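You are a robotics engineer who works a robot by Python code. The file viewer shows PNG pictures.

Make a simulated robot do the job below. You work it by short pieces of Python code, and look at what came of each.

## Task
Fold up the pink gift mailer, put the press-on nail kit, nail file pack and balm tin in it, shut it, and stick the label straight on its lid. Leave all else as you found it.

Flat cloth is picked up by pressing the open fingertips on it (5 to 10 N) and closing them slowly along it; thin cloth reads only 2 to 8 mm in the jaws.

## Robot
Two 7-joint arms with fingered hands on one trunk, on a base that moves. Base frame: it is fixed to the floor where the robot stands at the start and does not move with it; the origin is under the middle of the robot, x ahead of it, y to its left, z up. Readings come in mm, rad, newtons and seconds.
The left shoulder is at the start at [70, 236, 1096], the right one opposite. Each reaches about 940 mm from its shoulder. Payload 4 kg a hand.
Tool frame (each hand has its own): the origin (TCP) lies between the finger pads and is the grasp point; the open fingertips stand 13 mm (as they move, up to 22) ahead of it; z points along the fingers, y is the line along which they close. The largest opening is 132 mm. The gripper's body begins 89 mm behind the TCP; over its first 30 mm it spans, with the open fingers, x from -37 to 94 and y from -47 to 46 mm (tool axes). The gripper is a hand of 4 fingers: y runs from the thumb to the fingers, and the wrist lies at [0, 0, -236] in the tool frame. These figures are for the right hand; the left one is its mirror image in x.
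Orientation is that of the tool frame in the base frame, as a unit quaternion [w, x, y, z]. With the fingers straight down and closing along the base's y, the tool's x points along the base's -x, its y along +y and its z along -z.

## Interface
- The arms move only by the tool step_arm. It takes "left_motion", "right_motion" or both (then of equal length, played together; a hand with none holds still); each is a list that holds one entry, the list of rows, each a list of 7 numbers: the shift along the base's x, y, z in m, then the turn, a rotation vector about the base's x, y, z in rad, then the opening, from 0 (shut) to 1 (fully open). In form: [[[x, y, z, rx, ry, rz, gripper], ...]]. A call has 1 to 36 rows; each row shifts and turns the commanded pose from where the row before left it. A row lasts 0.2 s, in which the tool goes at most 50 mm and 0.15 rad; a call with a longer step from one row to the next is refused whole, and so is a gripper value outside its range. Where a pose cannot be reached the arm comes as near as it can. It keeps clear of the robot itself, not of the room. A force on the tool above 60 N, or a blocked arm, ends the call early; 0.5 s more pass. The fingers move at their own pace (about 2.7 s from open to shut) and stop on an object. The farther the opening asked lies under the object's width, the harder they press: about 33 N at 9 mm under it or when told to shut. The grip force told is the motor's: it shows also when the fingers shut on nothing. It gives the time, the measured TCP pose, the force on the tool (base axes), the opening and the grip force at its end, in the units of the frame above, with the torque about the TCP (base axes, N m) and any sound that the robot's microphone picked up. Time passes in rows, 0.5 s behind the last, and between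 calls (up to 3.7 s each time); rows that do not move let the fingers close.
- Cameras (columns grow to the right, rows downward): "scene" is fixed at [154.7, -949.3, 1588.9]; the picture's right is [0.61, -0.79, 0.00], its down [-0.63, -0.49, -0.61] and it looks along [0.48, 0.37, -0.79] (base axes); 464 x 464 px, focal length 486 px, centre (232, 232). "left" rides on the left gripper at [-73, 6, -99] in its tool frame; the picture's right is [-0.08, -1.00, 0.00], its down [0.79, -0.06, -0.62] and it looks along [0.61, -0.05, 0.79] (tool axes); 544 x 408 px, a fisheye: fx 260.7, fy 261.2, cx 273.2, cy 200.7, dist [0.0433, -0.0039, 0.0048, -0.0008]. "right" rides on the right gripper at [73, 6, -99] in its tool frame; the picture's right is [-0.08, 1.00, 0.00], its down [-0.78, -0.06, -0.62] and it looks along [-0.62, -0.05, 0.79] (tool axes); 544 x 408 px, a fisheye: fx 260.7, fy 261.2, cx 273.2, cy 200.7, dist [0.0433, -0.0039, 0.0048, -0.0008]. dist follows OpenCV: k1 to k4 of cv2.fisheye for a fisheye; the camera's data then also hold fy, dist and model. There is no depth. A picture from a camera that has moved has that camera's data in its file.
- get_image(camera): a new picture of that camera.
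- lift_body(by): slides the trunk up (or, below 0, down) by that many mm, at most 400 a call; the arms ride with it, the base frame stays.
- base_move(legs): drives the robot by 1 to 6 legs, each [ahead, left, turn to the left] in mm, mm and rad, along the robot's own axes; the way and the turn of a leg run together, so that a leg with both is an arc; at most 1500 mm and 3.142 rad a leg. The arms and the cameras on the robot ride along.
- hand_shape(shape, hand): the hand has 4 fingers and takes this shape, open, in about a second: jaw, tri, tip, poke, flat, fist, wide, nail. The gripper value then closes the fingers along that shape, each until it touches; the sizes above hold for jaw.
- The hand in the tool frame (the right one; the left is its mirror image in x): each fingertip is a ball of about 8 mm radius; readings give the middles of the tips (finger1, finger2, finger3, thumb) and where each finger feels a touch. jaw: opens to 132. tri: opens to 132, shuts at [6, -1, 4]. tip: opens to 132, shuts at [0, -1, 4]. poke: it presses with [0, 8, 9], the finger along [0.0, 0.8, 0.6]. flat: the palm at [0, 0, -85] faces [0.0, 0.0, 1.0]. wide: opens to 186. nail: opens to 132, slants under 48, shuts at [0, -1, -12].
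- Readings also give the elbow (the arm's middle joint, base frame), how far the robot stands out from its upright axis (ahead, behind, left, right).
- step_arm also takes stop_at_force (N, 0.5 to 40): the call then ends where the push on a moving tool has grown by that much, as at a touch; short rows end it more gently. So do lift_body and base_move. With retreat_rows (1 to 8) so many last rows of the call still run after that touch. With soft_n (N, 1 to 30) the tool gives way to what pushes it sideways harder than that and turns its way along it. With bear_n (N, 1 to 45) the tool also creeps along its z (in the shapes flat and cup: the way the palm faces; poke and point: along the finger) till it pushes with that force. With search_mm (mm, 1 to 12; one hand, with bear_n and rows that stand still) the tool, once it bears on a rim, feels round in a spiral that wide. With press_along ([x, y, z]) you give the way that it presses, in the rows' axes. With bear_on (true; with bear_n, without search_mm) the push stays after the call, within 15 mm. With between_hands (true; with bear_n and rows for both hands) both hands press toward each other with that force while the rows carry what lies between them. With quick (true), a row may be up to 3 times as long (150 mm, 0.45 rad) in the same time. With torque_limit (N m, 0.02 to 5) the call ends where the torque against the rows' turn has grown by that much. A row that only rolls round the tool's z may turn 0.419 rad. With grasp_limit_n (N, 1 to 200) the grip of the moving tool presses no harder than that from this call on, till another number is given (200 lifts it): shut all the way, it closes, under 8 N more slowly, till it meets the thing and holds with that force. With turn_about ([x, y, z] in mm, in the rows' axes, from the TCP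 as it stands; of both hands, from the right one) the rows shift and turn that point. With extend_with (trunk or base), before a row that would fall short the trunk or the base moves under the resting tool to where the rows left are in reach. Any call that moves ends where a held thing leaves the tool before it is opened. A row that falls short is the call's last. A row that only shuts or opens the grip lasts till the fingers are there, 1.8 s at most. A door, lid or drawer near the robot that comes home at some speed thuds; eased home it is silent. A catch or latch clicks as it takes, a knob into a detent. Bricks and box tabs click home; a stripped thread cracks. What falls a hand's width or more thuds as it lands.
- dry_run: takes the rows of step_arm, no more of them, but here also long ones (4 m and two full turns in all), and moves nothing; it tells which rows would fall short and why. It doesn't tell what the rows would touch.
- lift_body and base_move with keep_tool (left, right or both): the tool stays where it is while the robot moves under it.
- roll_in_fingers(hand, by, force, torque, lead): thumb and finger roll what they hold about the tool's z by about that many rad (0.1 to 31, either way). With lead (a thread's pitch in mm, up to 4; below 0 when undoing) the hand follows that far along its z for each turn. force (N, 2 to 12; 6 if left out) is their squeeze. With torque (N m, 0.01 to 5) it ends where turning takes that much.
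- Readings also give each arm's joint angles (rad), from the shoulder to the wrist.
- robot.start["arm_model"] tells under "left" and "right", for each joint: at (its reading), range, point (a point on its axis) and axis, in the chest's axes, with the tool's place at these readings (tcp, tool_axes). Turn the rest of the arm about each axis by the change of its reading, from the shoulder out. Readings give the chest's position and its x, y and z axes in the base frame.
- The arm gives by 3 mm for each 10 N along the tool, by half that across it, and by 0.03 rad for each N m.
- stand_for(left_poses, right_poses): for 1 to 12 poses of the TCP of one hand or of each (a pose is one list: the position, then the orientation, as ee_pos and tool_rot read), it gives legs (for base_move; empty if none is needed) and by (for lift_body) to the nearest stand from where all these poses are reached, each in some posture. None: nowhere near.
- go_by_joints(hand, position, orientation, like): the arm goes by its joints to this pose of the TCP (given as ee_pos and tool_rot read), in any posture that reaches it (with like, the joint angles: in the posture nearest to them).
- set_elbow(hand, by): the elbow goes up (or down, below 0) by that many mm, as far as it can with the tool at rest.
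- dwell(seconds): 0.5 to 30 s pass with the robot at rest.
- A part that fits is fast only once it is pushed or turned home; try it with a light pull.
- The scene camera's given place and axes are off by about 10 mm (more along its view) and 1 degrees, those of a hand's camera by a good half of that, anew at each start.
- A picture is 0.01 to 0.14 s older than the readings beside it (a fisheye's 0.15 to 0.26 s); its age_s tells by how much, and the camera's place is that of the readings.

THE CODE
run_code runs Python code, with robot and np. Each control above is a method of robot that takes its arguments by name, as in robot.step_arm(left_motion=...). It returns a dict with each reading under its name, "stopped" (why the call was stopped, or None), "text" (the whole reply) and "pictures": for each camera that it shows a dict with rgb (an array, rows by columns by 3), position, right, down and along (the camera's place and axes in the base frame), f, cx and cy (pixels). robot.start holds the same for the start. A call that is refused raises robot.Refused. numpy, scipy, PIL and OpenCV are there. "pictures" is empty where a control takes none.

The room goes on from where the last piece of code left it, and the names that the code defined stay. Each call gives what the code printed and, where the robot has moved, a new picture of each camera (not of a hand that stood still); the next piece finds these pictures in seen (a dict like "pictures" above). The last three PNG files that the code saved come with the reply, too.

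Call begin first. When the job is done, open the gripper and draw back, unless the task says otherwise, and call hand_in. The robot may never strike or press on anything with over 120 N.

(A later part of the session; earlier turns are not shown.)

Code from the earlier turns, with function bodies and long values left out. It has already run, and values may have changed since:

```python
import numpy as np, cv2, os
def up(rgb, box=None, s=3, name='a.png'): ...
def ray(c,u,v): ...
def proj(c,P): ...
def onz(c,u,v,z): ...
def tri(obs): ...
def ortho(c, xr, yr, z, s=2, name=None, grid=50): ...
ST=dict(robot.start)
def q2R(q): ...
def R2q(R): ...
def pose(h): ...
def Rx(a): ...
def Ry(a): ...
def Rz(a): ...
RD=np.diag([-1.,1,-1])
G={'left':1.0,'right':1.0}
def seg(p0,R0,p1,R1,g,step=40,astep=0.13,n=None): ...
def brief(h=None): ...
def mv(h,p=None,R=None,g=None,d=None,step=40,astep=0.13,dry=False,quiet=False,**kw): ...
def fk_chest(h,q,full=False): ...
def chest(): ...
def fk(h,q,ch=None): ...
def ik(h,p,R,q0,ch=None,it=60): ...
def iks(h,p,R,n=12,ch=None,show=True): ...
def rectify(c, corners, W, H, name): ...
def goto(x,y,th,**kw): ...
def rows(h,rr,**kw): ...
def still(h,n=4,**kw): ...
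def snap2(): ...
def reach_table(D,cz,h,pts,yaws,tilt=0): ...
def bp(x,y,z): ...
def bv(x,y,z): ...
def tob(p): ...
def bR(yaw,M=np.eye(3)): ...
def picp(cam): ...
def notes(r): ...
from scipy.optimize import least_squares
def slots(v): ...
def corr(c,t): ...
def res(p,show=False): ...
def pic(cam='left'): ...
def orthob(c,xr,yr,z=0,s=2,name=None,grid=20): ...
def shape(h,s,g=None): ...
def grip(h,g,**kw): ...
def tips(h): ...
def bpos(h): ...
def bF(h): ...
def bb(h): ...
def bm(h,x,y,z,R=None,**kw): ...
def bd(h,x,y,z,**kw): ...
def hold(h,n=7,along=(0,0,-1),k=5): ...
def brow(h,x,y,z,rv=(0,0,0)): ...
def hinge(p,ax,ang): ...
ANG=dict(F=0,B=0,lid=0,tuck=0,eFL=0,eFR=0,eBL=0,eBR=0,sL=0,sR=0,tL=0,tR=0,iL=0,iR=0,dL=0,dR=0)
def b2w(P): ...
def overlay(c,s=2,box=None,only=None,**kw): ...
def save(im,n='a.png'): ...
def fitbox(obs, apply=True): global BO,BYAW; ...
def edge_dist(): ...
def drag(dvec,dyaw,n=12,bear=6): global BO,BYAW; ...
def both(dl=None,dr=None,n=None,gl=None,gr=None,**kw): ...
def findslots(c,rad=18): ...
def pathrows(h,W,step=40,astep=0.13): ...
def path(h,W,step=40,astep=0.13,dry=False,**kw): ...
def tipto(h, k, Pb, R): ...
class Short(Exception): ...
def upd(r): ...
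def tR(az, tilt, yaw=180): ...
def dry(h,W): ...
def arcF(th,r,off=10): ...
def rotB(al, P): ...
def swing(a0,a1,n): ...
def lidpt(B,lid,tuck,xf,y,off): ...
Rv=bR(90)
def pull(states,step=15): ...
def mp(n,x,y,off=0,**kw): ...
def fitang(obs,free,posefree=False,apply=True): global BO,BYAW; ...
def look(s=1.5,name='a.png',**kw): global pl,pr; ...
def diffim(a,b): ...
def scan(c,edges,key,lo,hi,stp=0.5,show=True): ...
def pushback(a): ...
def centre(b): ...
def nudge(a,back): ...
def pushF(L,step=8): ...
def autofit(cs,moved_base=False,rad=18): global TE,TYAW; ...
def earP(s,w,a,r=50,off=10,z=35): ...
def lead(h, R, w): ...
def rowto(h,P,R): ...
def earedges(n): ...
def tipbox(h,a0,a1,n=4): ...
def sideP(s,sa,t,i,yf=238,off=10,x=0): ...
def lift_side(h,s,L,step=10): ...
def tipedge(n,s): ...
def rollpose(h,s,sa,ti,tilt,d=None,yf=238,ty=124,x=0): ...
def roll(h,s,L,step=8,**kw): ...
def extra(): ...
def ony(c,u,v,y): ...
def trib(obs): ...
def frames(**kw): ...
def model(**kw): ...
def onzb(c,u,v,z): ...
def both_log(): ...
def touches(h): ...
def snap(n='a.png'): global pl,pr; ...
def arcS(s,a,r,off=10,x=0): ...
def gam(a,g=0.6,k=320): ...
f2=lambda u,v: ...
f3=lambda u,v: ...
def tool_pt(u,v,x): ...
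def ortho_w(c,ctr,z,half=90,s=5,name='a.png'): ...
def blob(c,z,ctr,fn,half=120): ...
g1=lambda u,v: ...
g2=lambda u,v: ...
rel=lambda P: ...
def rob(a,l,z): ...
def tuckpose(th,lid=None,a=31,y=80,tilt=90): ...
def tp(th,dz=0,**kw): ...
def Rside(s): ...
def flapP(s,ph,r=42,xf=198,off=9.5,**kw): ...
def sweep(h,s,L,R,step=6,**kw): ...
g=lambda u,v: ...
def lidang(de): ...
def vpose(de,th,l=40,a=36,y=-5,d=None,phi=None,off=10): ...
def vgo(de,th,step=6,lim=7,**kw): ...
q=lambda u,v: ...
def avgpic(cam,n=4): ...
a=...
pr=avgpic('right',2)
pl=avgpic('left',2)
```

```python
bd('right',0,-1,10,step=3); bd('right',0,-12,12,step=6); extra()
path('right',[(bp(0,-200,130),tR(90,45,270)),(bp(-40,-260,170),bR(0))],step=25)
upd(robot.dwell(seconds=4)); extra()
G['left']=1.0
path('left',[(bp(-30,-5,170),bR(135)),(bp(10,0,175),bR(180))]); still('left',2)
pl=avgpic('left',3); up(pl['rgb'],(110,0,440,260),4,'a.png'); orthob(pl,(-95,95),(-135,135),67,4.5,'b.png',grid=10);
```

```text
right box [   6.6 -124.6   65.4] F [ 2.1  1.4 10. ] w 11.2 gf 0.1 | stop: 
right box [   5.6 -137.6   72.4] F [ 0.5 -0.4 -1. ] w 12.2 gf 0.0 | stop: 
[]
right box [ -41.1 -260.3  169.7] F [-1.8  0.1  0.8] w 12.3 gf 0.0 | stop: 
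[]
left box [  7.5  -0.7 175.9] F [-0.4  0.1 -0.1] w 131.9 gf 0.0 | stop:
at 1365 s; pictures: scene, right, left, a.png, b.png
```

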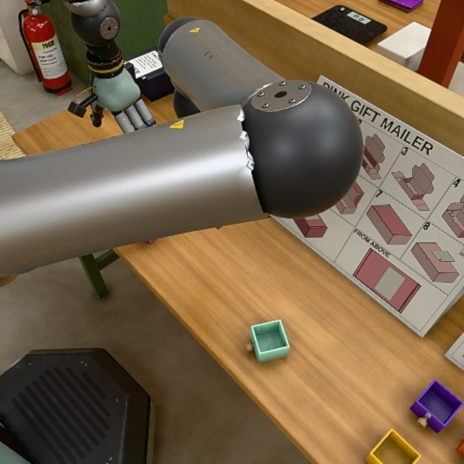

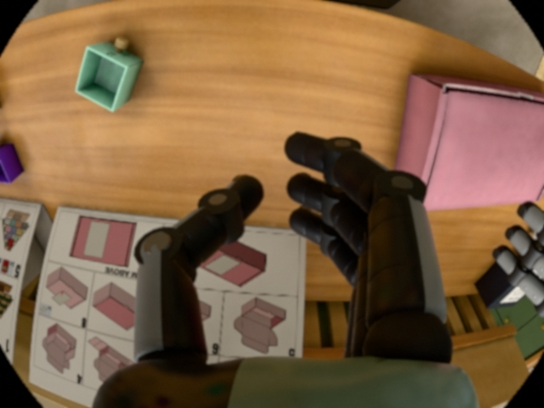

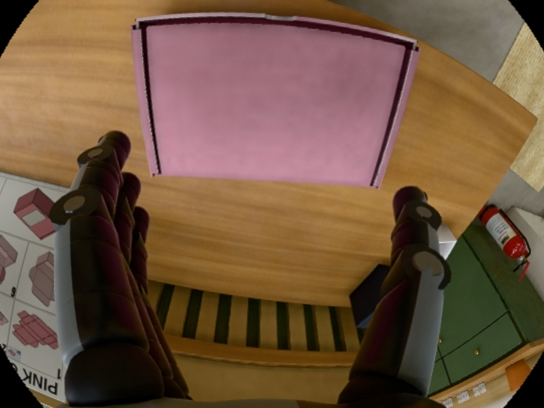

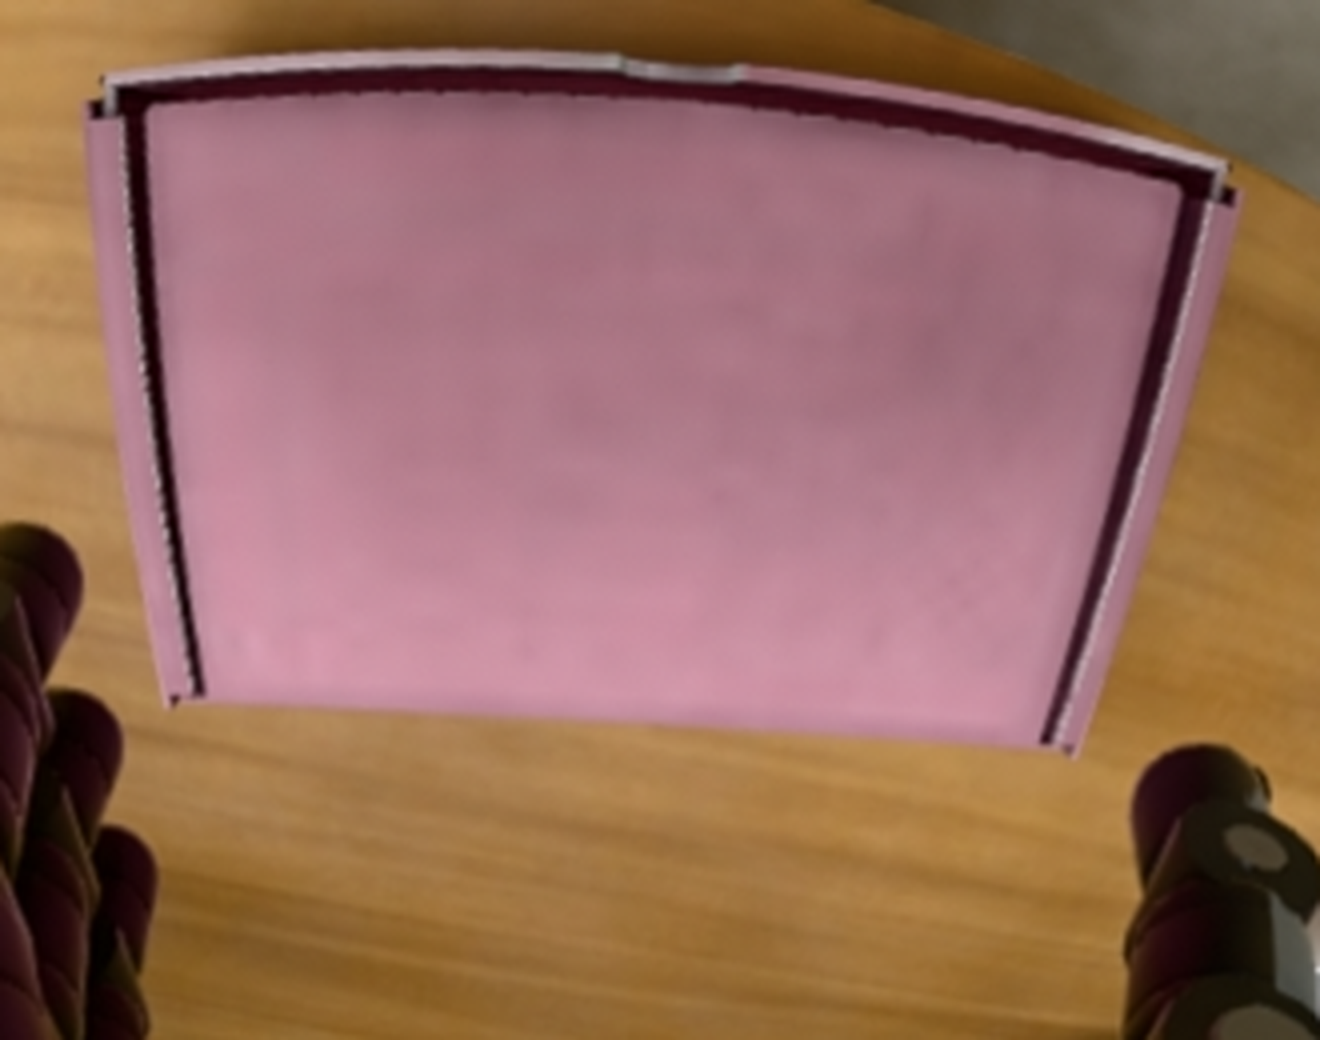

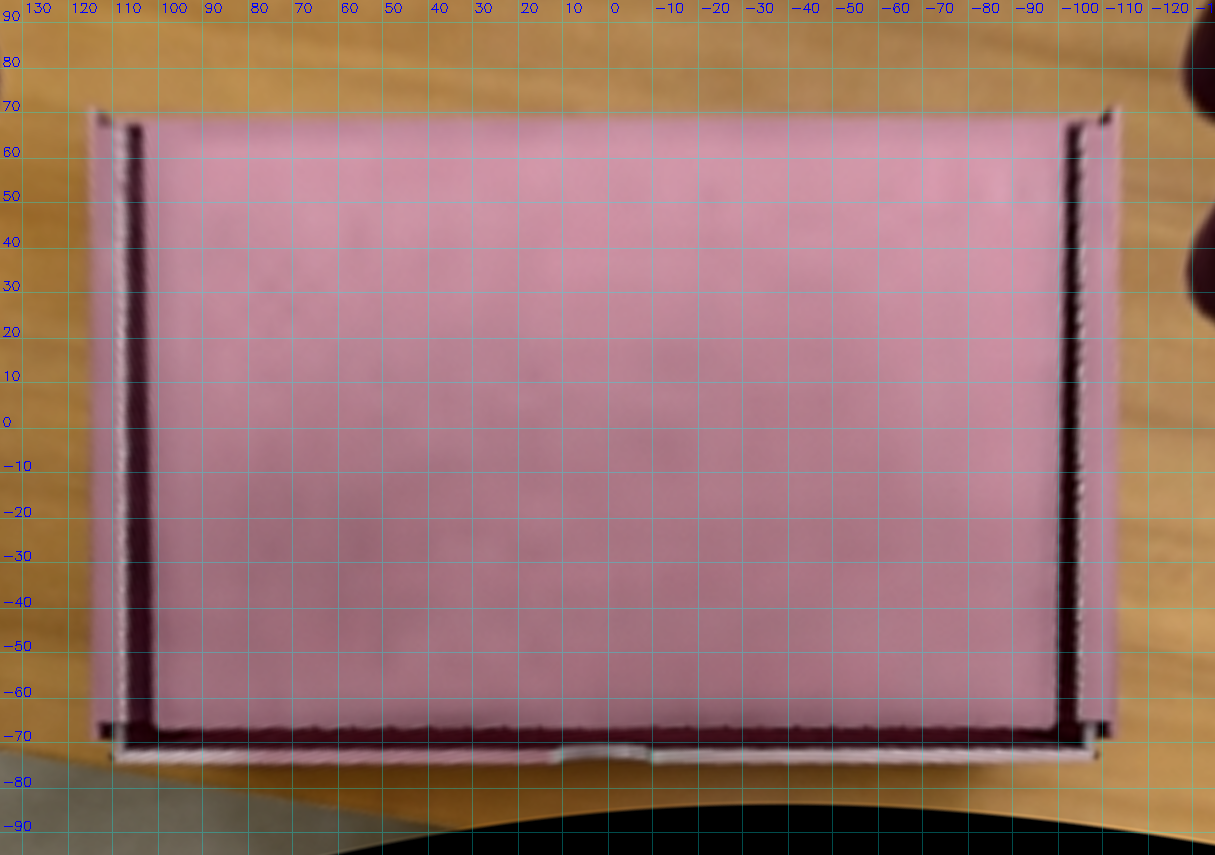

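```python
LIDPIC=pl
W=[(np.array([650,-200,990.]),bR(180)),(np.array([740,-110,980.]),Rz(180)@RD)]
if dry('left',W): path('left',W); still('left',2)
a1=avgpic('left',2)
W=[(np.array([770,-10,960.]),Rz(170)@RD)]
if dry('left',W): path('left',W); still('left',2)
a2=avgpic('left',2)
up(a1['rgb'],(170,60,470,300),4,'a.png'); up(a2['rgb'],(110,60,410,300),4,'b.png')
```

```text
4 | every row is in reach
left box [155.1 212.7 196.2] F [-0.2  0.9  0.2] w 131.9 gf 0.0 | stop: 
2 | every row is in reach
left box [181.5 318.4 178.7] F [-0.7  0.1 -0.5] w 131.9 gf 0.1 | stop:
at 1370 s; pictures: scene, left, a.png, b.png
```

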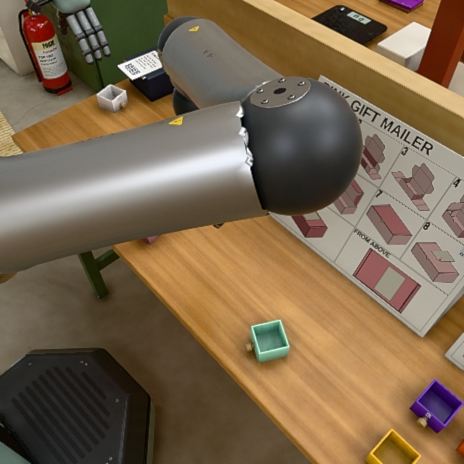

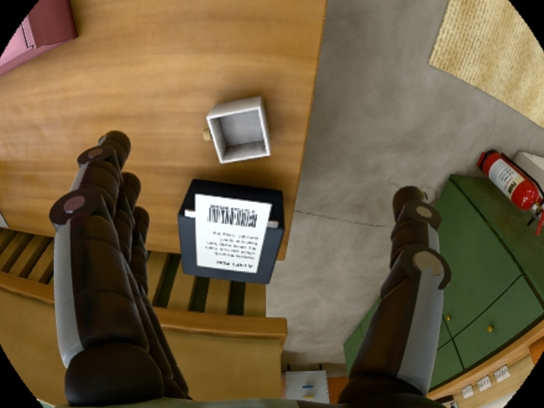

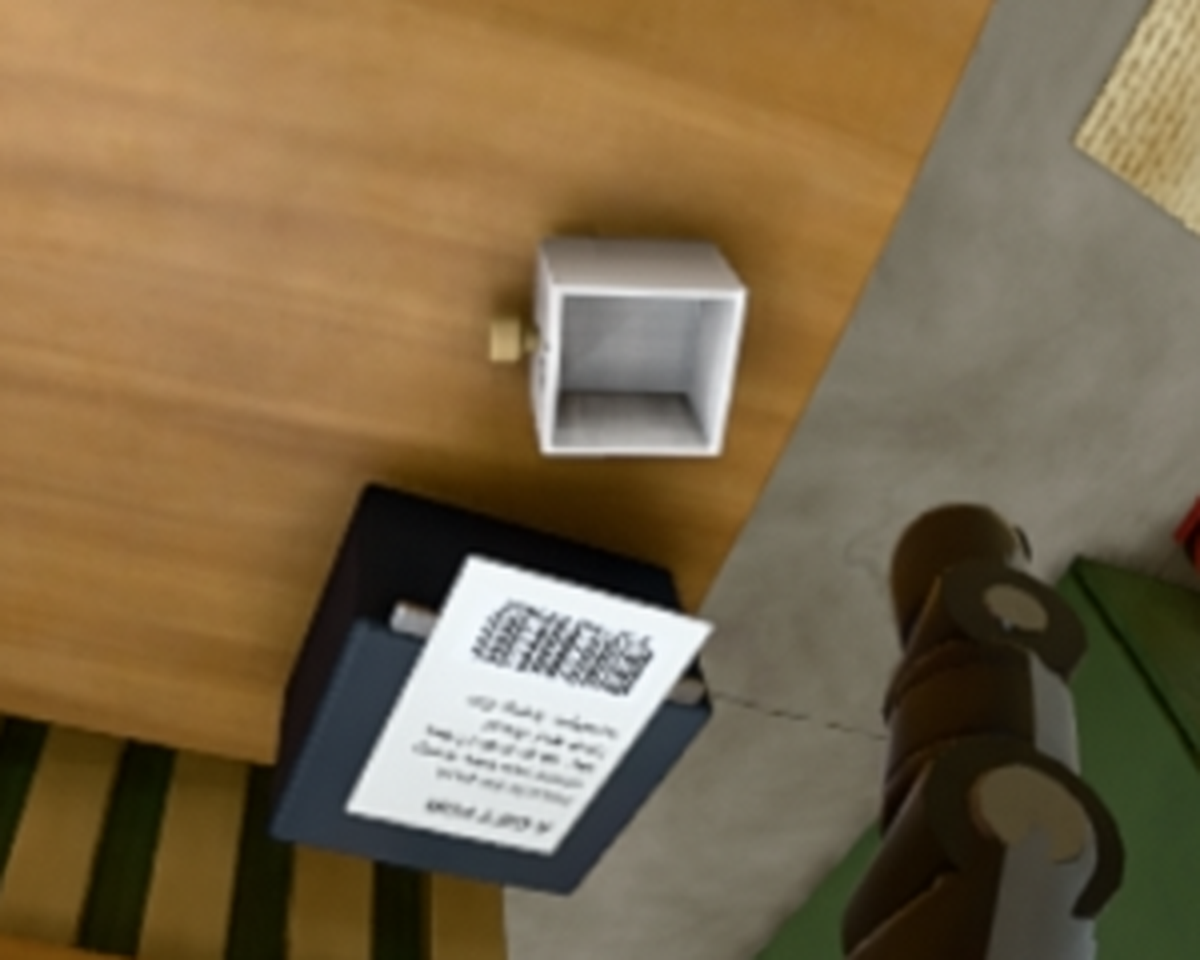

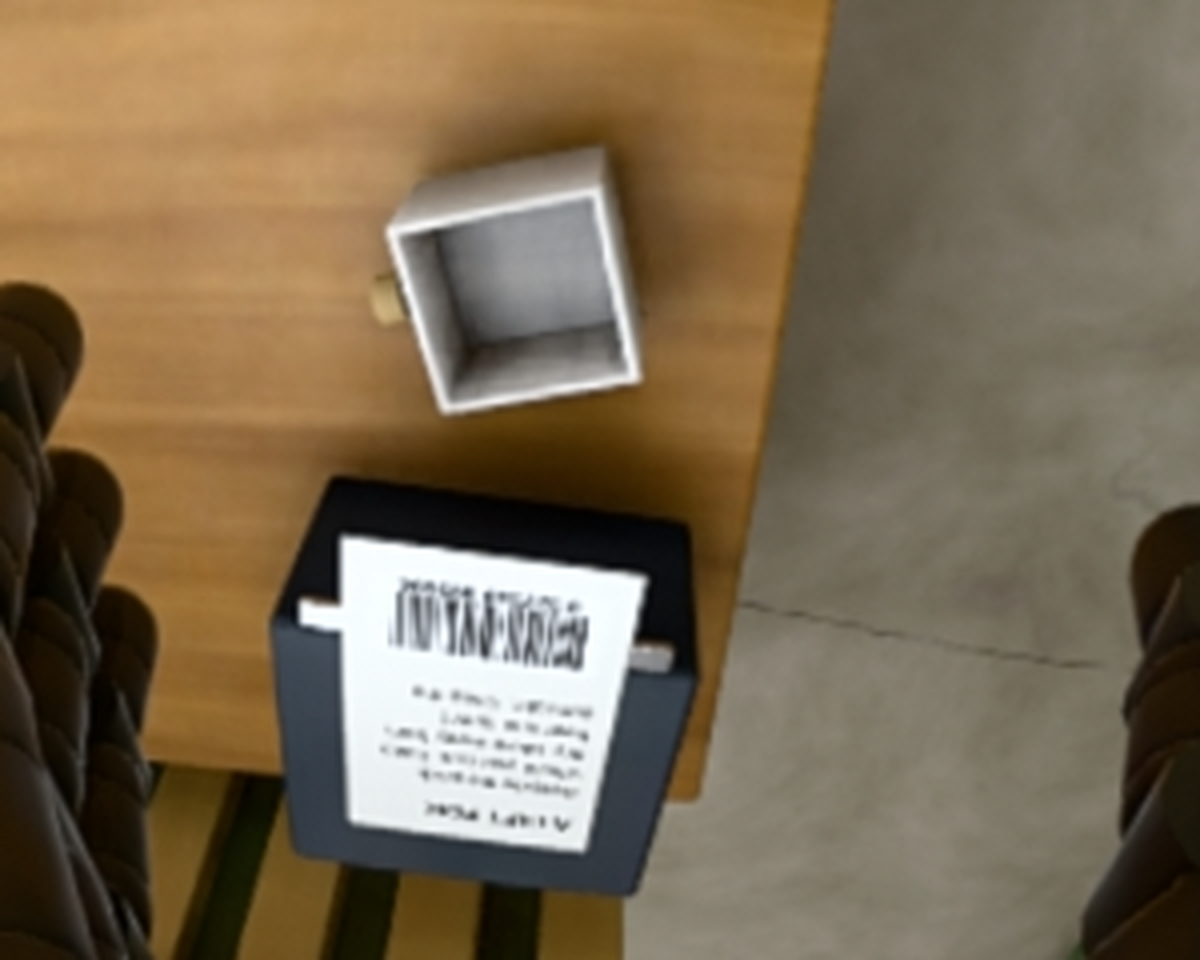

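```python
g1=lambda u,v:(a1,170+u/4-.4,60+v/4-.4); g2=lambda u,v:(a2,110+u/4-.4,60+v/4-.4)
LP={}
for n,a,b in [('nearR',(467,554),(340,535)),('nearL',(713,625),(649,576)),('farL',(552,856),(586,852)),('farR',(344,810),(349,821)),('barR',(397,602),(299,599)),('barL',(700,680),(672,645)),('dispFR',(357,620),(273,618)),('dispFL',(712,707),(697,677)),('dispBR',(272,833),(292,851)),('dispBL',(571,893),(635,895)),('d1',(550,284),(386,227)),('d2',(747,287),(601,186)),('d3',(721,456),(641,382)),('d4',(541,454),(444,414))]:
    P,e=tri([g1(*a),g2(*b)]); LP[n]=P; print(n,P.round(1),e.round(1))
c=(LP['nearR']+LP['nearL'])/2; f=(LP['farR']+LP['farL'])/2
print(c,f,np.linalg.norm(f-c),np.linalg.norm(LP['nearR']-LP['nearL']),np.degrees(np.arctan2(f[1]-c[1],f[0]-c[0])))
```

```text
nearR [836.4 -88.7 854.1] [0.1 0.1]
nearL [857.  -13.6 853.8] [0.3 0.3]
farL [965.9 -43.8 857.3] [0.8 0.8]
farR [ 946.9 -118.3  855.6] [0.5 0.5]
barR [ 856.4 -106.4  852.6] [0.2 0.2]
barL [883.8  -9.8 850. ] [0.2 0.2]
dispFR [ 864.7 -117.3  850.8] [0.5 0.5]
dispFL [893.4  -3.7 852.6] [0.5 0.5]
dispBR [ 961.  -143.   856.7] [0.5 0.5]
dispBL [995.4 -30.9 854.1] [0.1 0.1]
d1 [773.6 -70.9 813.6] [0.3 0.3]
d2 [768.1 -16.7 815.9] [0.4 0.4]
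d3 [820.8 -12.2 818.8] [0.1 0.1]
d4 [827.  -66.  815.4] [0.3 0.3]
[846.7  -51.15 853.95] [956.4  -81.05 856.45] 113.729283827869 77.87464285632392 -15.246279489997226
at 1370 s; pictures: none, as the robot has not moved
```

```python
LAZ=-15.2; LE=np.array([846.7,-51.2,854.0]); LD=Rz(LAZ)@np.array([1.,0,0])
def wR(az,tilt,yaw=90): return Rz(az)@Ry(-tilt)@Rz(yaw)@RD
RL=wR(LAZ,70); print(RL.round(2))
def lp(s,dz): return LE+LD*s+[0,0,dz]
G['left']=0.12
W=[(np.array([720,-10,970.]),Rz(120)@RD),(np.array([720,-10,960.]),wR(LAZ,10)),(lp(-90,80),wR(LAZ,45)),(lp(-45,35),RL)]
ok=dry('left',W+[(lp(-20,8),RL),(lp(9,2),RL),(lp(0,40),RL)])
if ok:
    path('left',W); still('left',2); print(ST['left_elbow'],ST['left_joint angles'],pose('left')[0])
    pl=avgpic('left',2); up(pl['rgb'],None,2.5)
```

```text
[[-0.26 -0.33  0.91]
 [-0.97  0.09 -0.25]
 [-0.   -0.94 -0.34]]
13 | every row is in reach
left box [216.2 291.7 102.8] F [ 0.2  0.1 -0.9] w 16.4 gf 0.2 | stop: 
[398.9, 220.2, 1190.6] [1.307, 1.187, -2.176, 1.866, 0.572, -0.483, -1.759] [803.9 -34.7 888.4]
at 1376 s; pictures: scene, left, a.png
```

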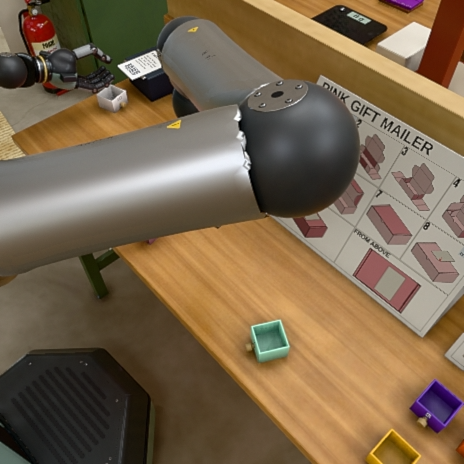

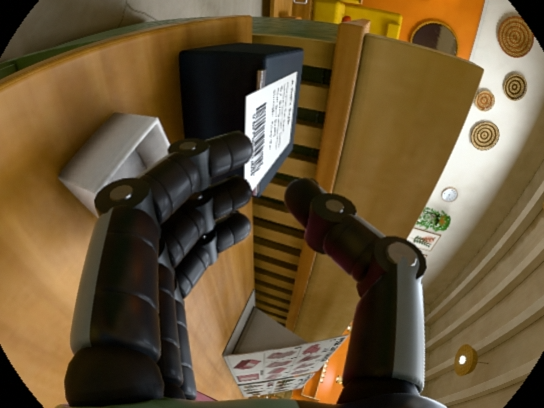

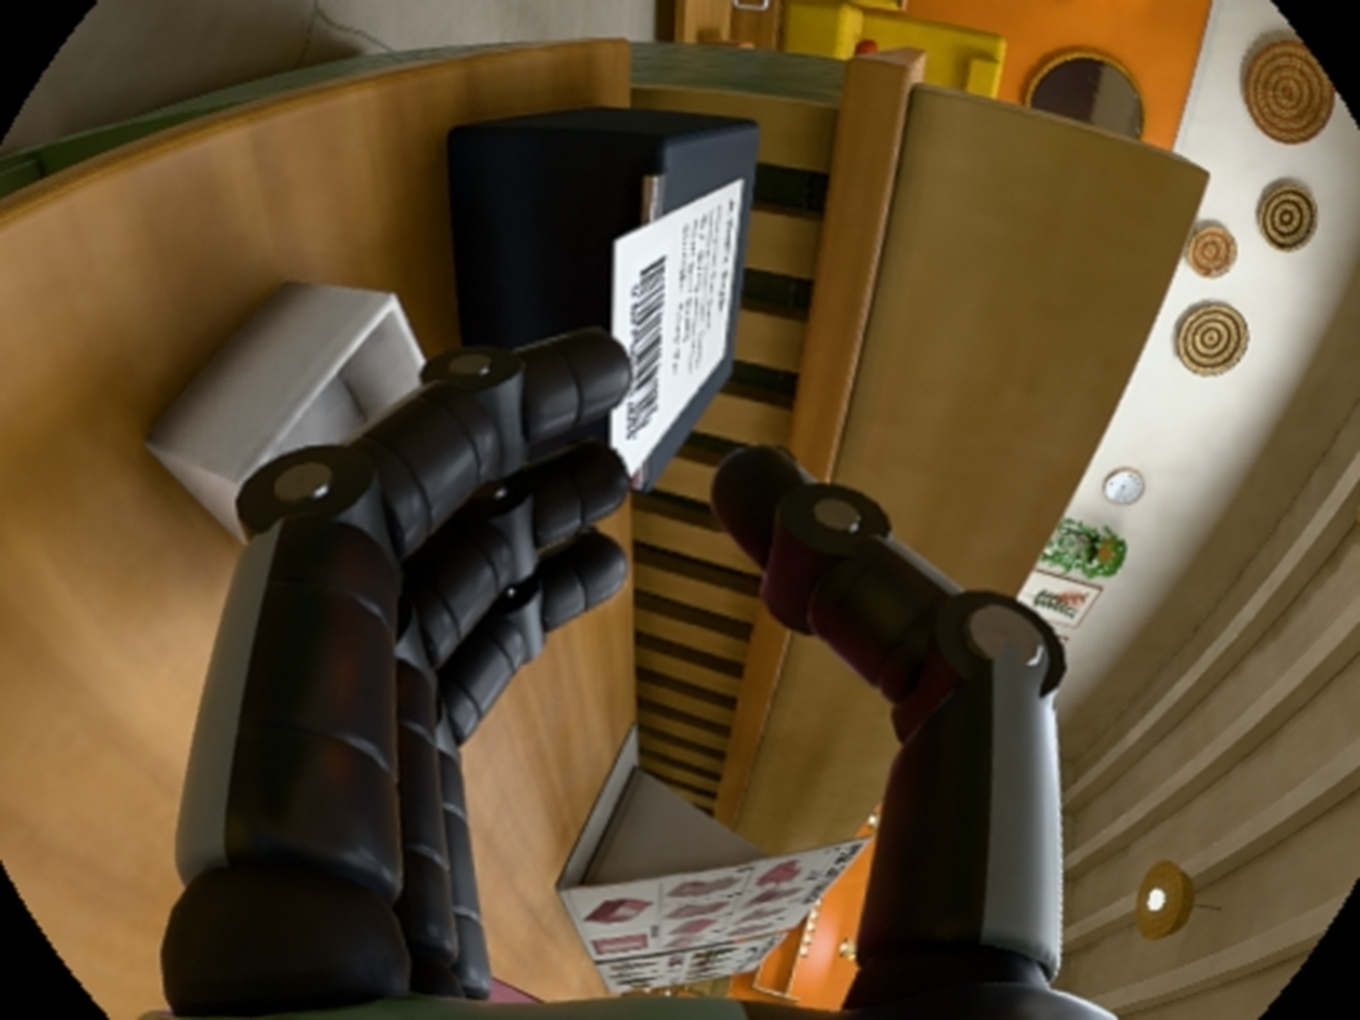

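```python
a3=pl; g3=lambda u,v:(a3,u/2.5-.3,v/2.5-.3)
for n,a,b,c in [('nearL',(713,625),(649,576),(615,240)),('farL',(552,856),(586,852),(743,179)),('farR',(344,810),(349,821),(724,357)),('d3',(721,456),(641,382),(393,294)),('barL',(700,680),(672,645),(657,176))]:
    P,e=tri([g1(*a),g2(*b),g3(*c)]); print(n,P.round(1),e.round(1))
path('left',[(lp(-22,12),RL)],step=8,stop_at_force=2); path('left',[(lp(-16,6),RL)],step=4,stop_at_force=2); still('left',2)
def wtips(h): p,R=pose(h); return np.array([p+R@np.array(t) for t in ST[h+'_fingertips']])
def ltips(h): return ((wtips(h)-LE)@Rz(LAZ)).round(1)
print(ltips('left'))
pl=avgpic('left',2); a4=pl; up(pl['rgb'],(60,20,400,290),4)
```

```text
nearL [855.4 -14.1 855.6] [0.4 0.7 0.3]
farL [965.3 -44.3 856.9] [1.5 0.6 1.7]
farR [ 944.9 -118.1  856.9] [0.7 0.7 0.7]
d3 [820.7 -12.3 818.8] [0.3 0.1 0.4]
barL [880.8 -10.2 854.2] [1.6 0.8 1.7]
left box [236.1 280.2  82.4] F [-0.7 -0.2  1. ] w 16.4 gf 0.0 | stop: 
left box [243.3 281.2  78.5] F [ 0.5 -0.2  0.4] w 16.4 gf 0.0 | stop: 
[[-16.9  23.6  -9.5]
 [-17.    1.   -9.9]
 [-17.1 -22.6  -9.2]
 [ -6.3   1.3  22.5]]
at 1379 s; pictures: scene, left, a.png
```

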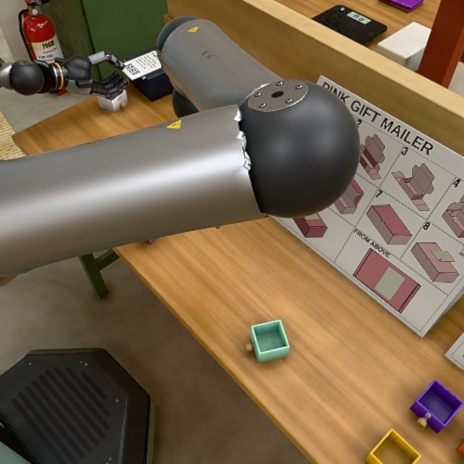

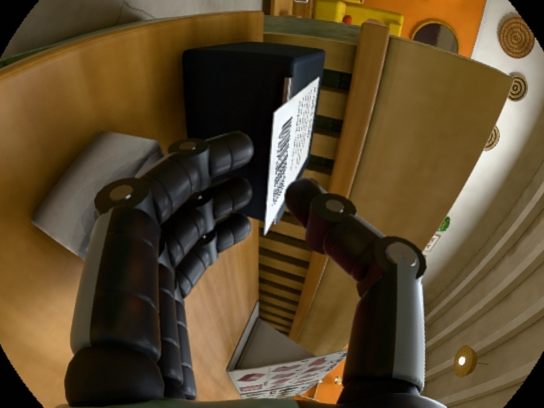

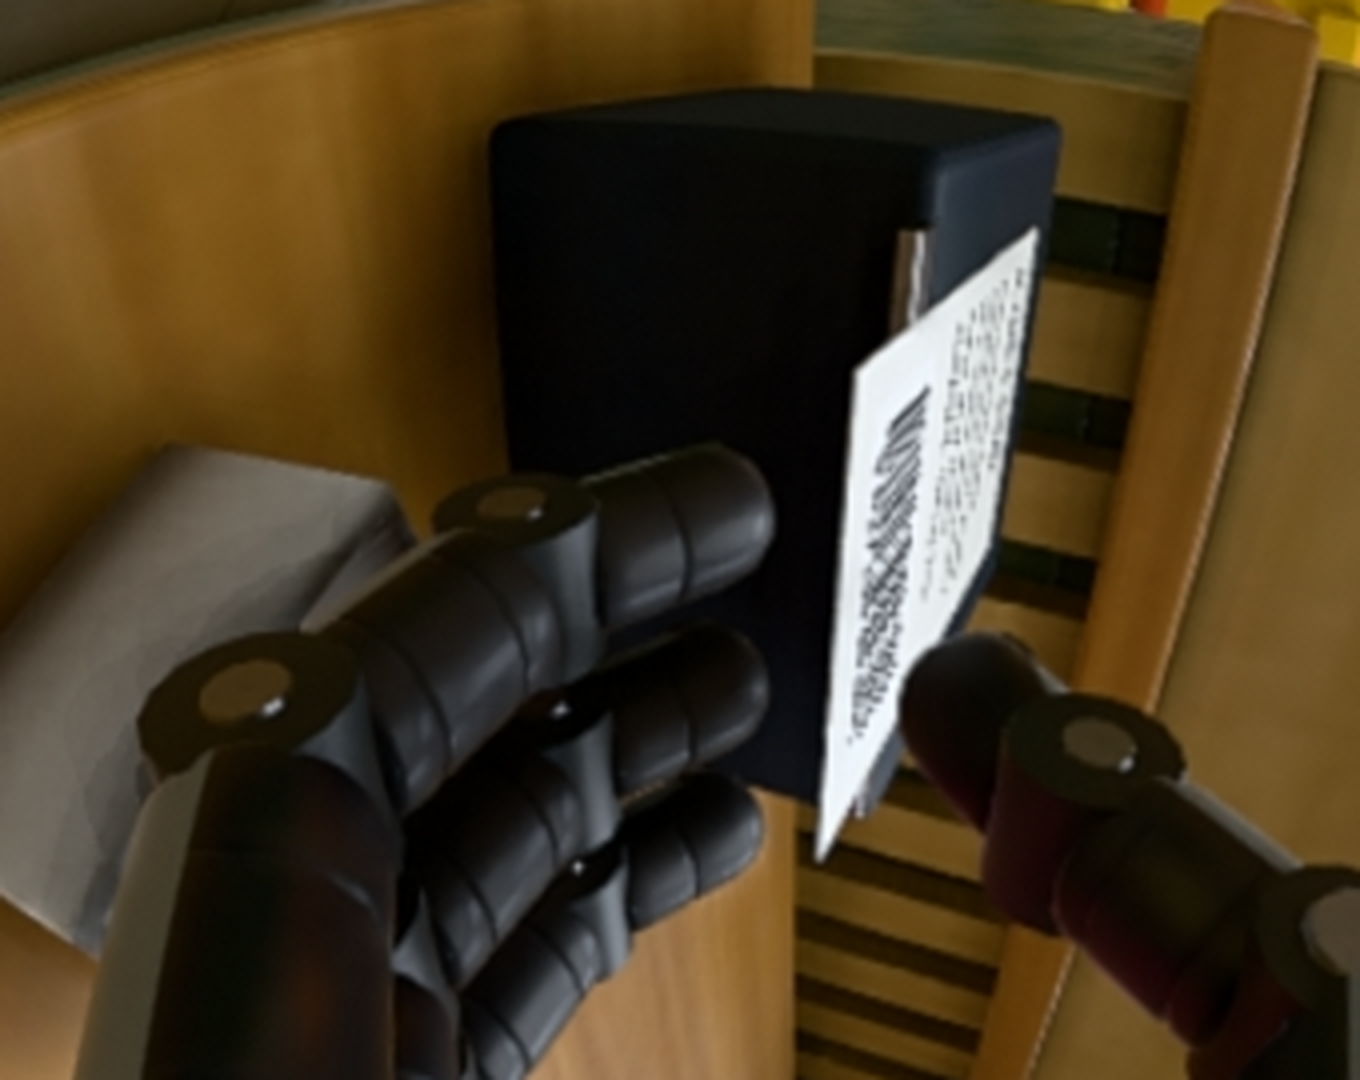

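```python
r=path('left',[(lp(-4,4.5),RL),(lp(8,4),RL)],step=3,stop_at_force=2); still('left',2); print(ltips('left'))
a5=avgpic('left',2)
if not r['stopped']:
    grip('left',0.05,grasp_limit_n=12); grip('left',0.0); still('left',3); bb('left'); print(ltips('left'),ST.get('left_touch')); extra()
pl=avgpic('left',2); save(np.hstack([cv2.resize(c['rgb'][20:290,150:370],None,fx=4,fy=4,interpolation=cv2.INTER_CUBIC) for c in (a5,pl)]))
```

```text
left box [267.9 272.3  72.5] F [-0.5  0.7  0.4] w 16.4 gf 0.1 | stop: 
[[  8.7  21.3 -15.3]
 [  8.7  -1.3 -15.8]
 [  8.7 -24.9 -15.2]
 [ 19.6  -1.1  16.5]]
left box [268.9 273.6  73.3] F [ 2.8 -0.4  0.5] w 1.4 gf 12.2 | stop: 
[[ 11.5  23.3  -4.2]
 [ 11.4   0.7  -4.1]
 [ 11.3 -22.8  -5.7]
 [ 14.6  -0.1   9.1]] [[-22.2, 0.1, 1.4], [-0.4, -0.2, 2.3], [22.8, 0.5, 2.2], [0.5, -0.4, 4.1]]
[]
at 1385 s; pictures: scene, left, a.png
```

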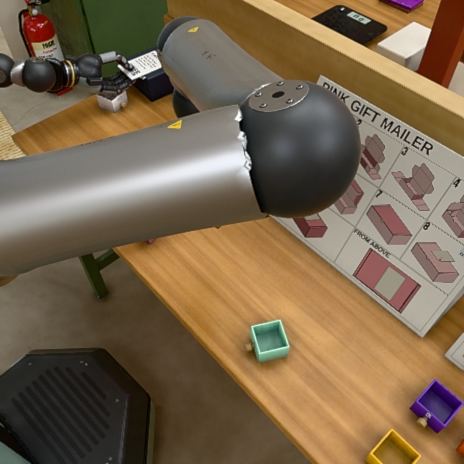

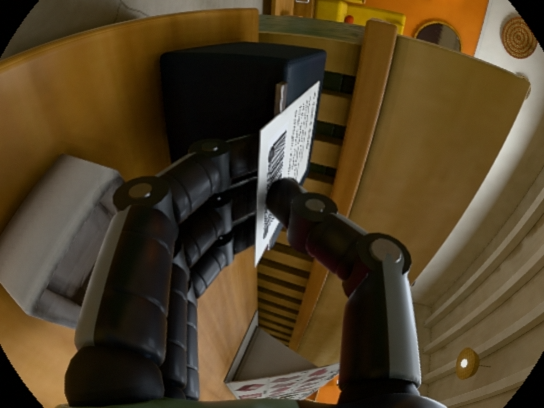

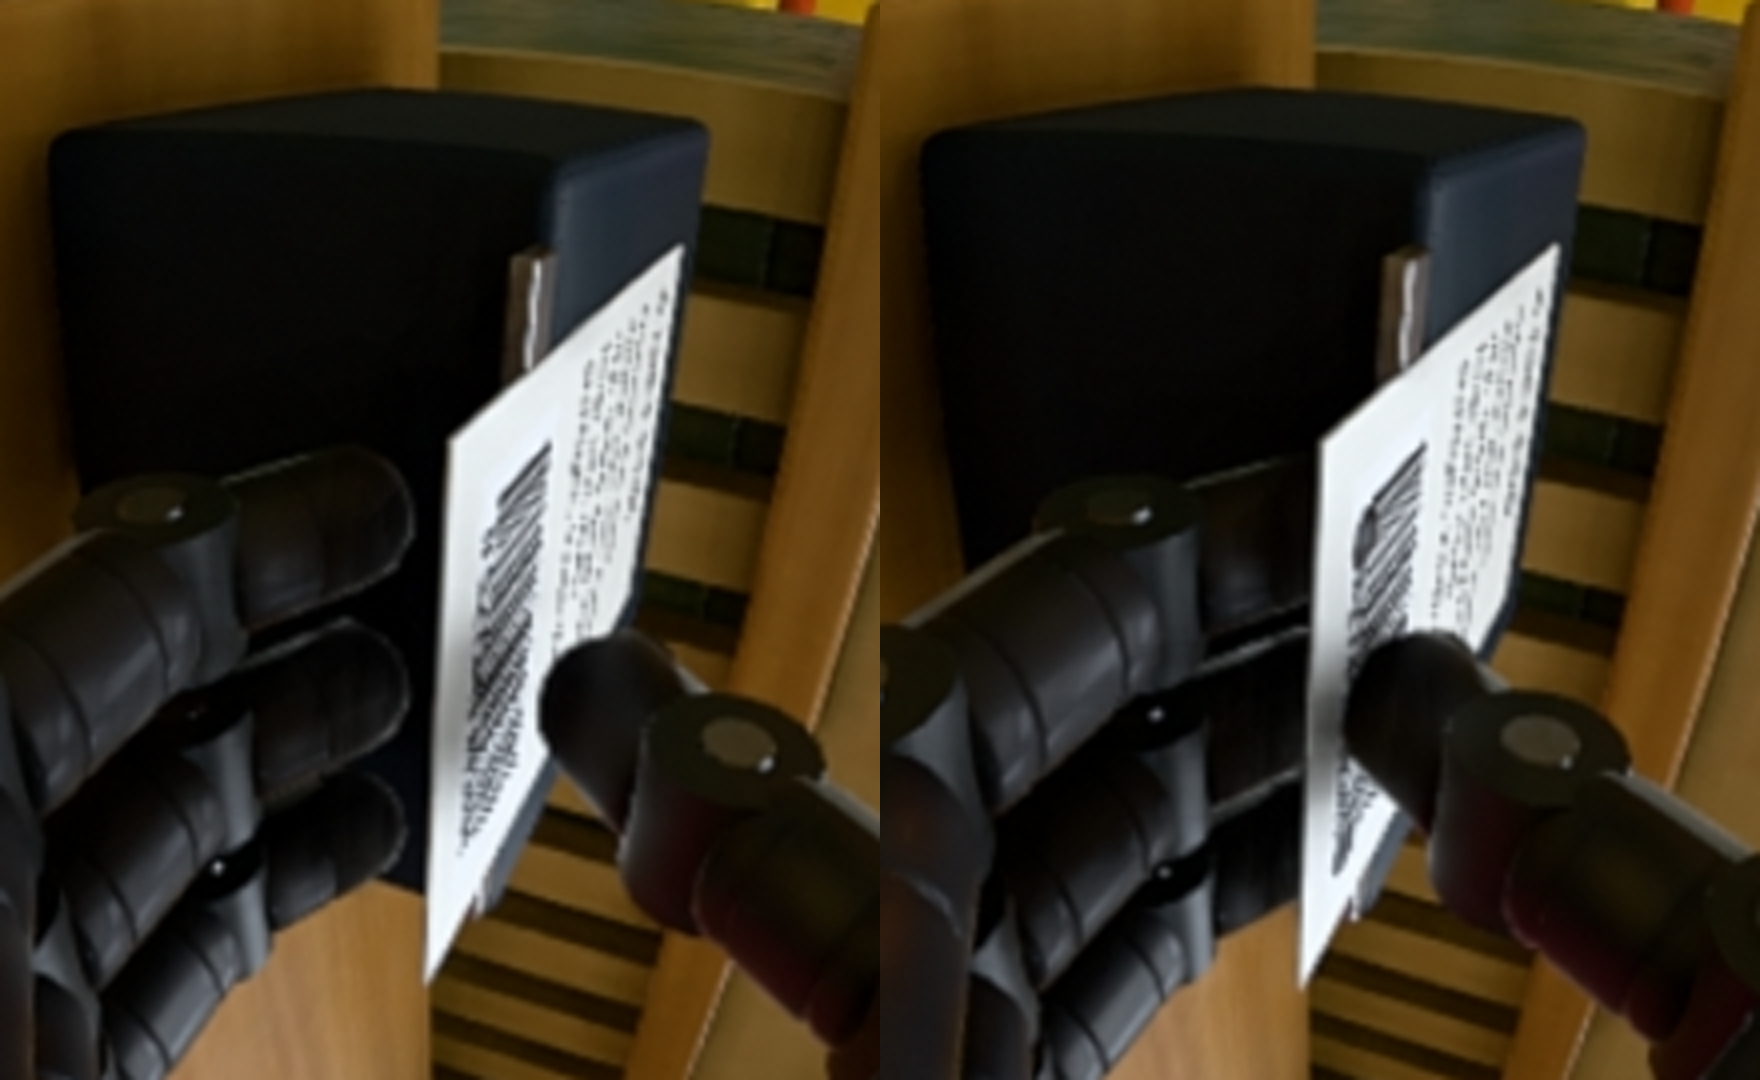

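```python
def lF(): return (Rz(LAZ).T@np.array(ST.get('left_mean force',ST['left_force']))).round(1)
for i in range(8):
    r=rows('left',[[0,0,0.002,0,0,0,0]]+[[0,0,0,0,0,0,0]]*3); print(ltips('left')[3],lF(),ST['left_width'],r['stopped'])
    if np.linalg.norm(lF())>7 or r['stopped']: break
extra(); pl=avgpic('left',2); up(pl['rgb'],(130,10,400,290),4)
```

```text
[14.9 -1.  11. ] [ 0.2 -0.   0.5] 1.5 None
[14.5 -1.8 12.8] [-0.2  0.1  0.3] 1.5 None
[14.2 -1.7 14.7] [ 0.1 -0.   0. ] 1.5 None
[15.1 -1.5 17. ] [-0.2  0.2 -0.1] 1.5 None
[12.5 -0.8 19.8] [-0.1 -0.4  0.5] 1.5 None
[13.2 -0.6 20.9] [-0.3  0.2 -0.1] 1.1 None
[14.7 -1.8 23.9] [-0.1  0.2  0.4] 0.8 None
[13.8 -2.8 26.2] [ 0.1 -0.2  0.1] 0.8 None
[]
at 1392 s; pictures: scene, left, a.png
```

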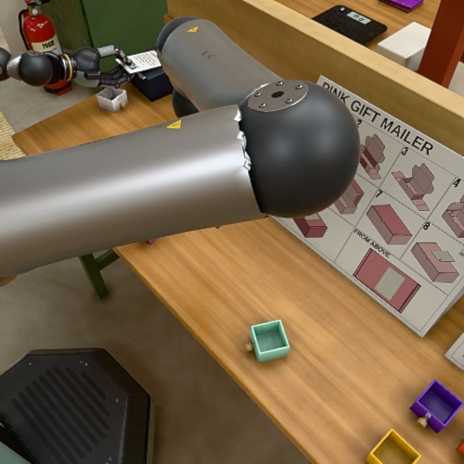

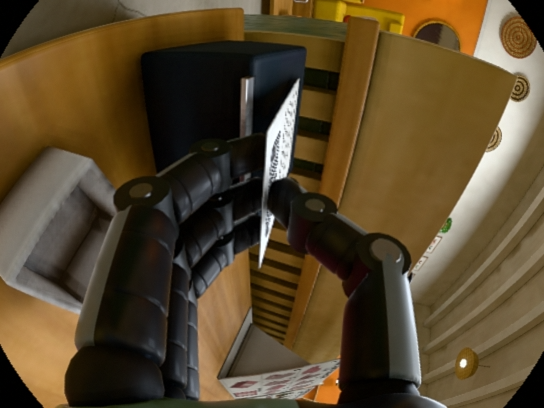

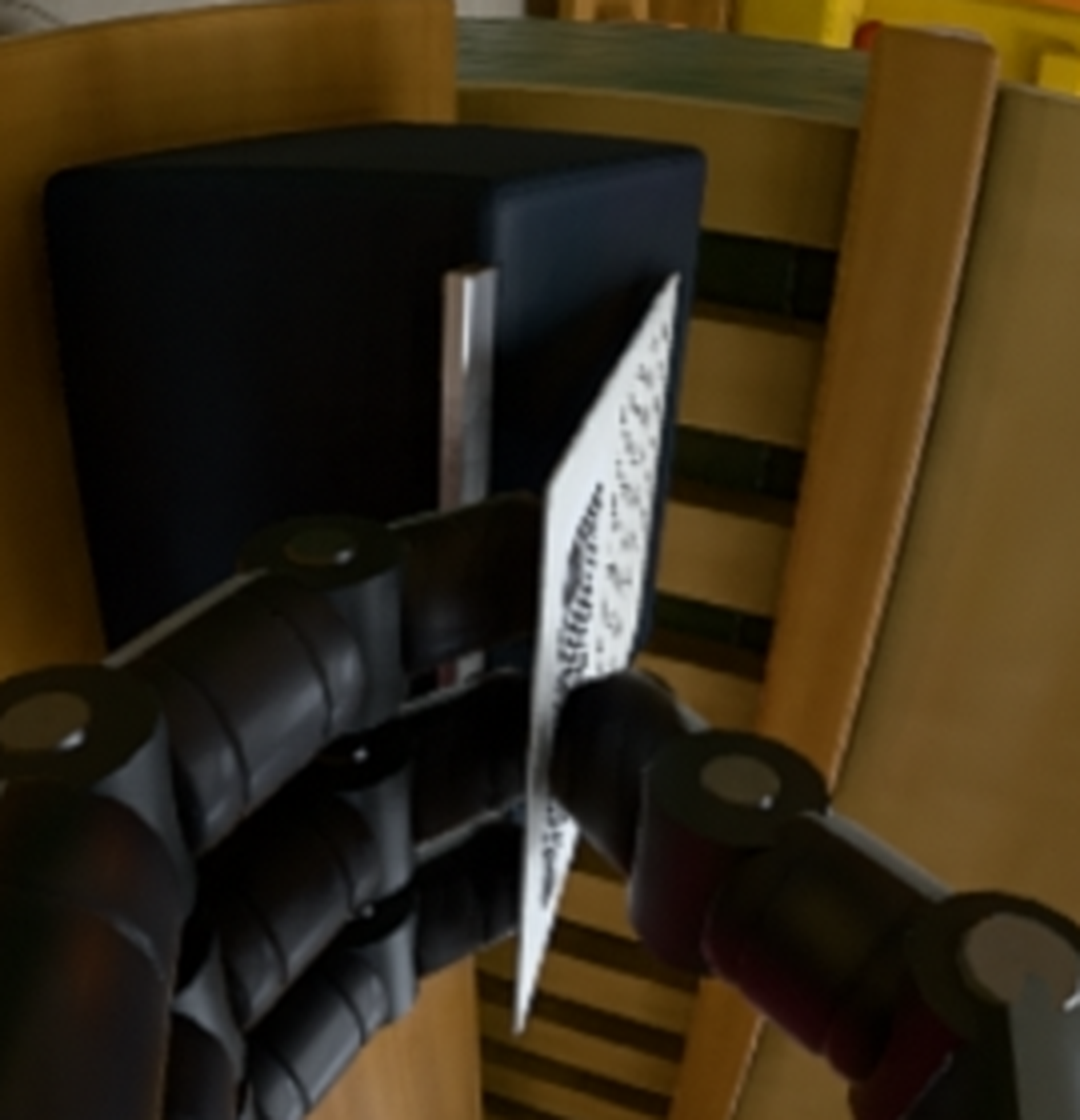

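```python
for i in range(4):
    r=rows('left',[[0,0,0.005,0,0,0,0]]*3+[[0,0,0,0,0,0,0]]*3,stop_at_force=4); print(ltips('left')[3],lF(),ST['left_width'],r['stopped'])
    if np.linalg.norm(lF())>4 or r['stopped']: break
extra(); pl=avgpic('left',2); up(pl['rgb'],(130,10,400,290),4); touches('left')
```

```text
[13.5 -0.9 41. ] [ 0.3  0.1 -0.1] 0.8 None
[13.9  0.1 54.5] [-0.1  0.3  0.1] 0.8 None
[13.5 -0.4 69.8] [0.2 0.1 0.3] 0.9 None
[13.9 -0.6 84.5] [-0.  -0.5  0.4] 0.9 None
[]
left 0 touch [277.4 294.9 148. ] dir [ 0.31 -0.06  0.95] r 6.2
left 1 touch [270.7 272.9 146.9] dir [ 0.28 -0.17  0.95] r 4.7
left 2 touch [264.7 250.1 147.5] dir [ 0.17 -0.1   0.98] r 6.8
left 3 touch [271.5 272.5 148.3] dir [-0.15  0.07 -0.99] r 7.3
at 1398 s; pictures: scene, left, a.png
```

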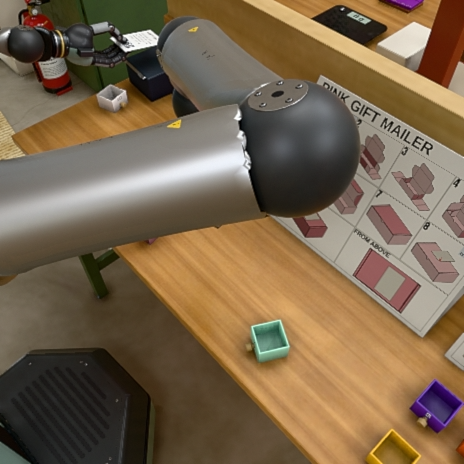

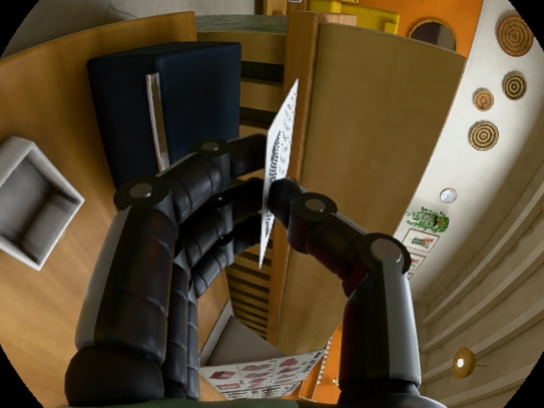

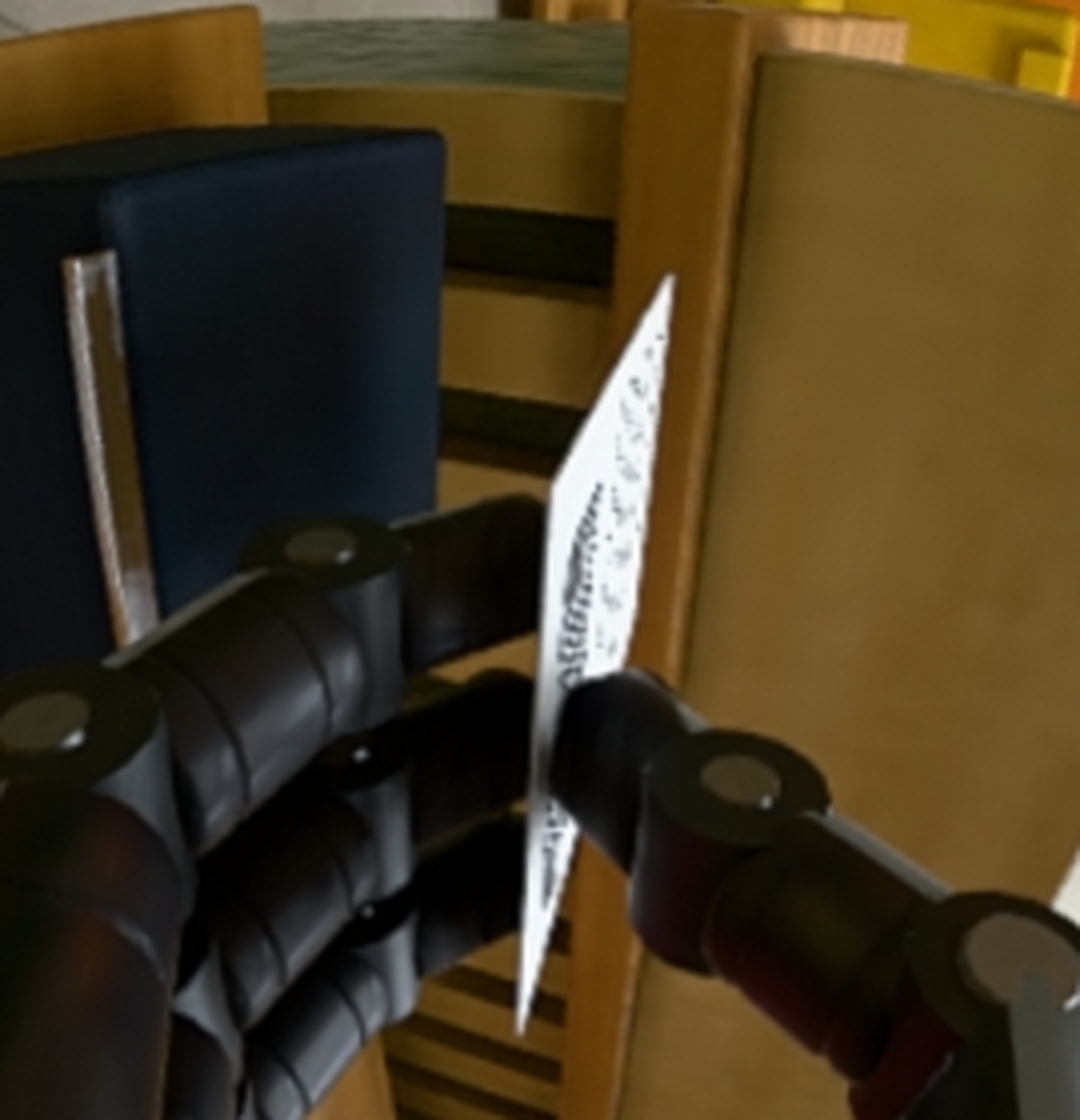

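```python
from scipy.spatial.transform import Rotation as Rot
p,R=pose('left')
LC=dict(nearL=(0,38),farL=(114,38),farR=(114,-38),nearR=(0,-38))
R0t=np.array([[0,-1,0],[0,0,-1],[1,0,0.]])   # label axes (x far, y left, z up) in the tool frame
def labT(x): return x[:3],Rot.from_rotvec(x[3:6]).as_matrix()@R0t
def labw(x,pp,RR,u,v): t,M=labT(x); return pp+RR@(t+M@np.array([u,v,0]))
obs=[(pl,130+551/4-.4,10+487/4-.4,'nearL'),(pl,130+671/4-.4,10+274/4-.4,'farL'),(pl,130+520/4-.4,10+1037/4-.4,'nearR')]
def res(x):
    t,M=labT(x)
    return np.r_[np.concatenate([proj(c,labw(x,p,R,*LC[n]))-[u,v] for c,u,v,n in obs]),(M[:,2]@(np.array([0,-0.3,3])-t))*2,(t[2]+9.5)*0.3,t[0]*0.2]
s=least_squares(res,[0,2,-10,0.17,0,0]); LX=s.x; print(LX[:3].round(1),np.degrees(LX[3:]).round(1),s.fun.round(1))
RB=tR(0,63,90); RPin=tR(0,20,90)
def q(R): x=Rot.from_matrix(R).as_quat(); return [x[3],x[0],x[1],x[2]]
lps=[[*map(float,bp(*P)),*map(float,q(RB))] for P in [(-47,-18,97),(-47,-18,150),(-100,-18,100)]]
rps=[[*map(float,bp(*P)),*map(float,q(Rr_))] for P,Rr_ in [((55,-18,85),RPin),((0,-70,200),Rv),((55,-18,130),RPin)]]
print(robot.stand_for(left_poses=lps,right_poses=rps)['text'][:500])
```

```text
[  0.2   1.4 -11.8] [10.7  1.  -0.5] [-0.6  0.1 -0.5  0.3 -1.  -0.9 -2.2 -0.7  0. ]
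legs: []
by: 100.0
at 1398 s; pictures: scene
```

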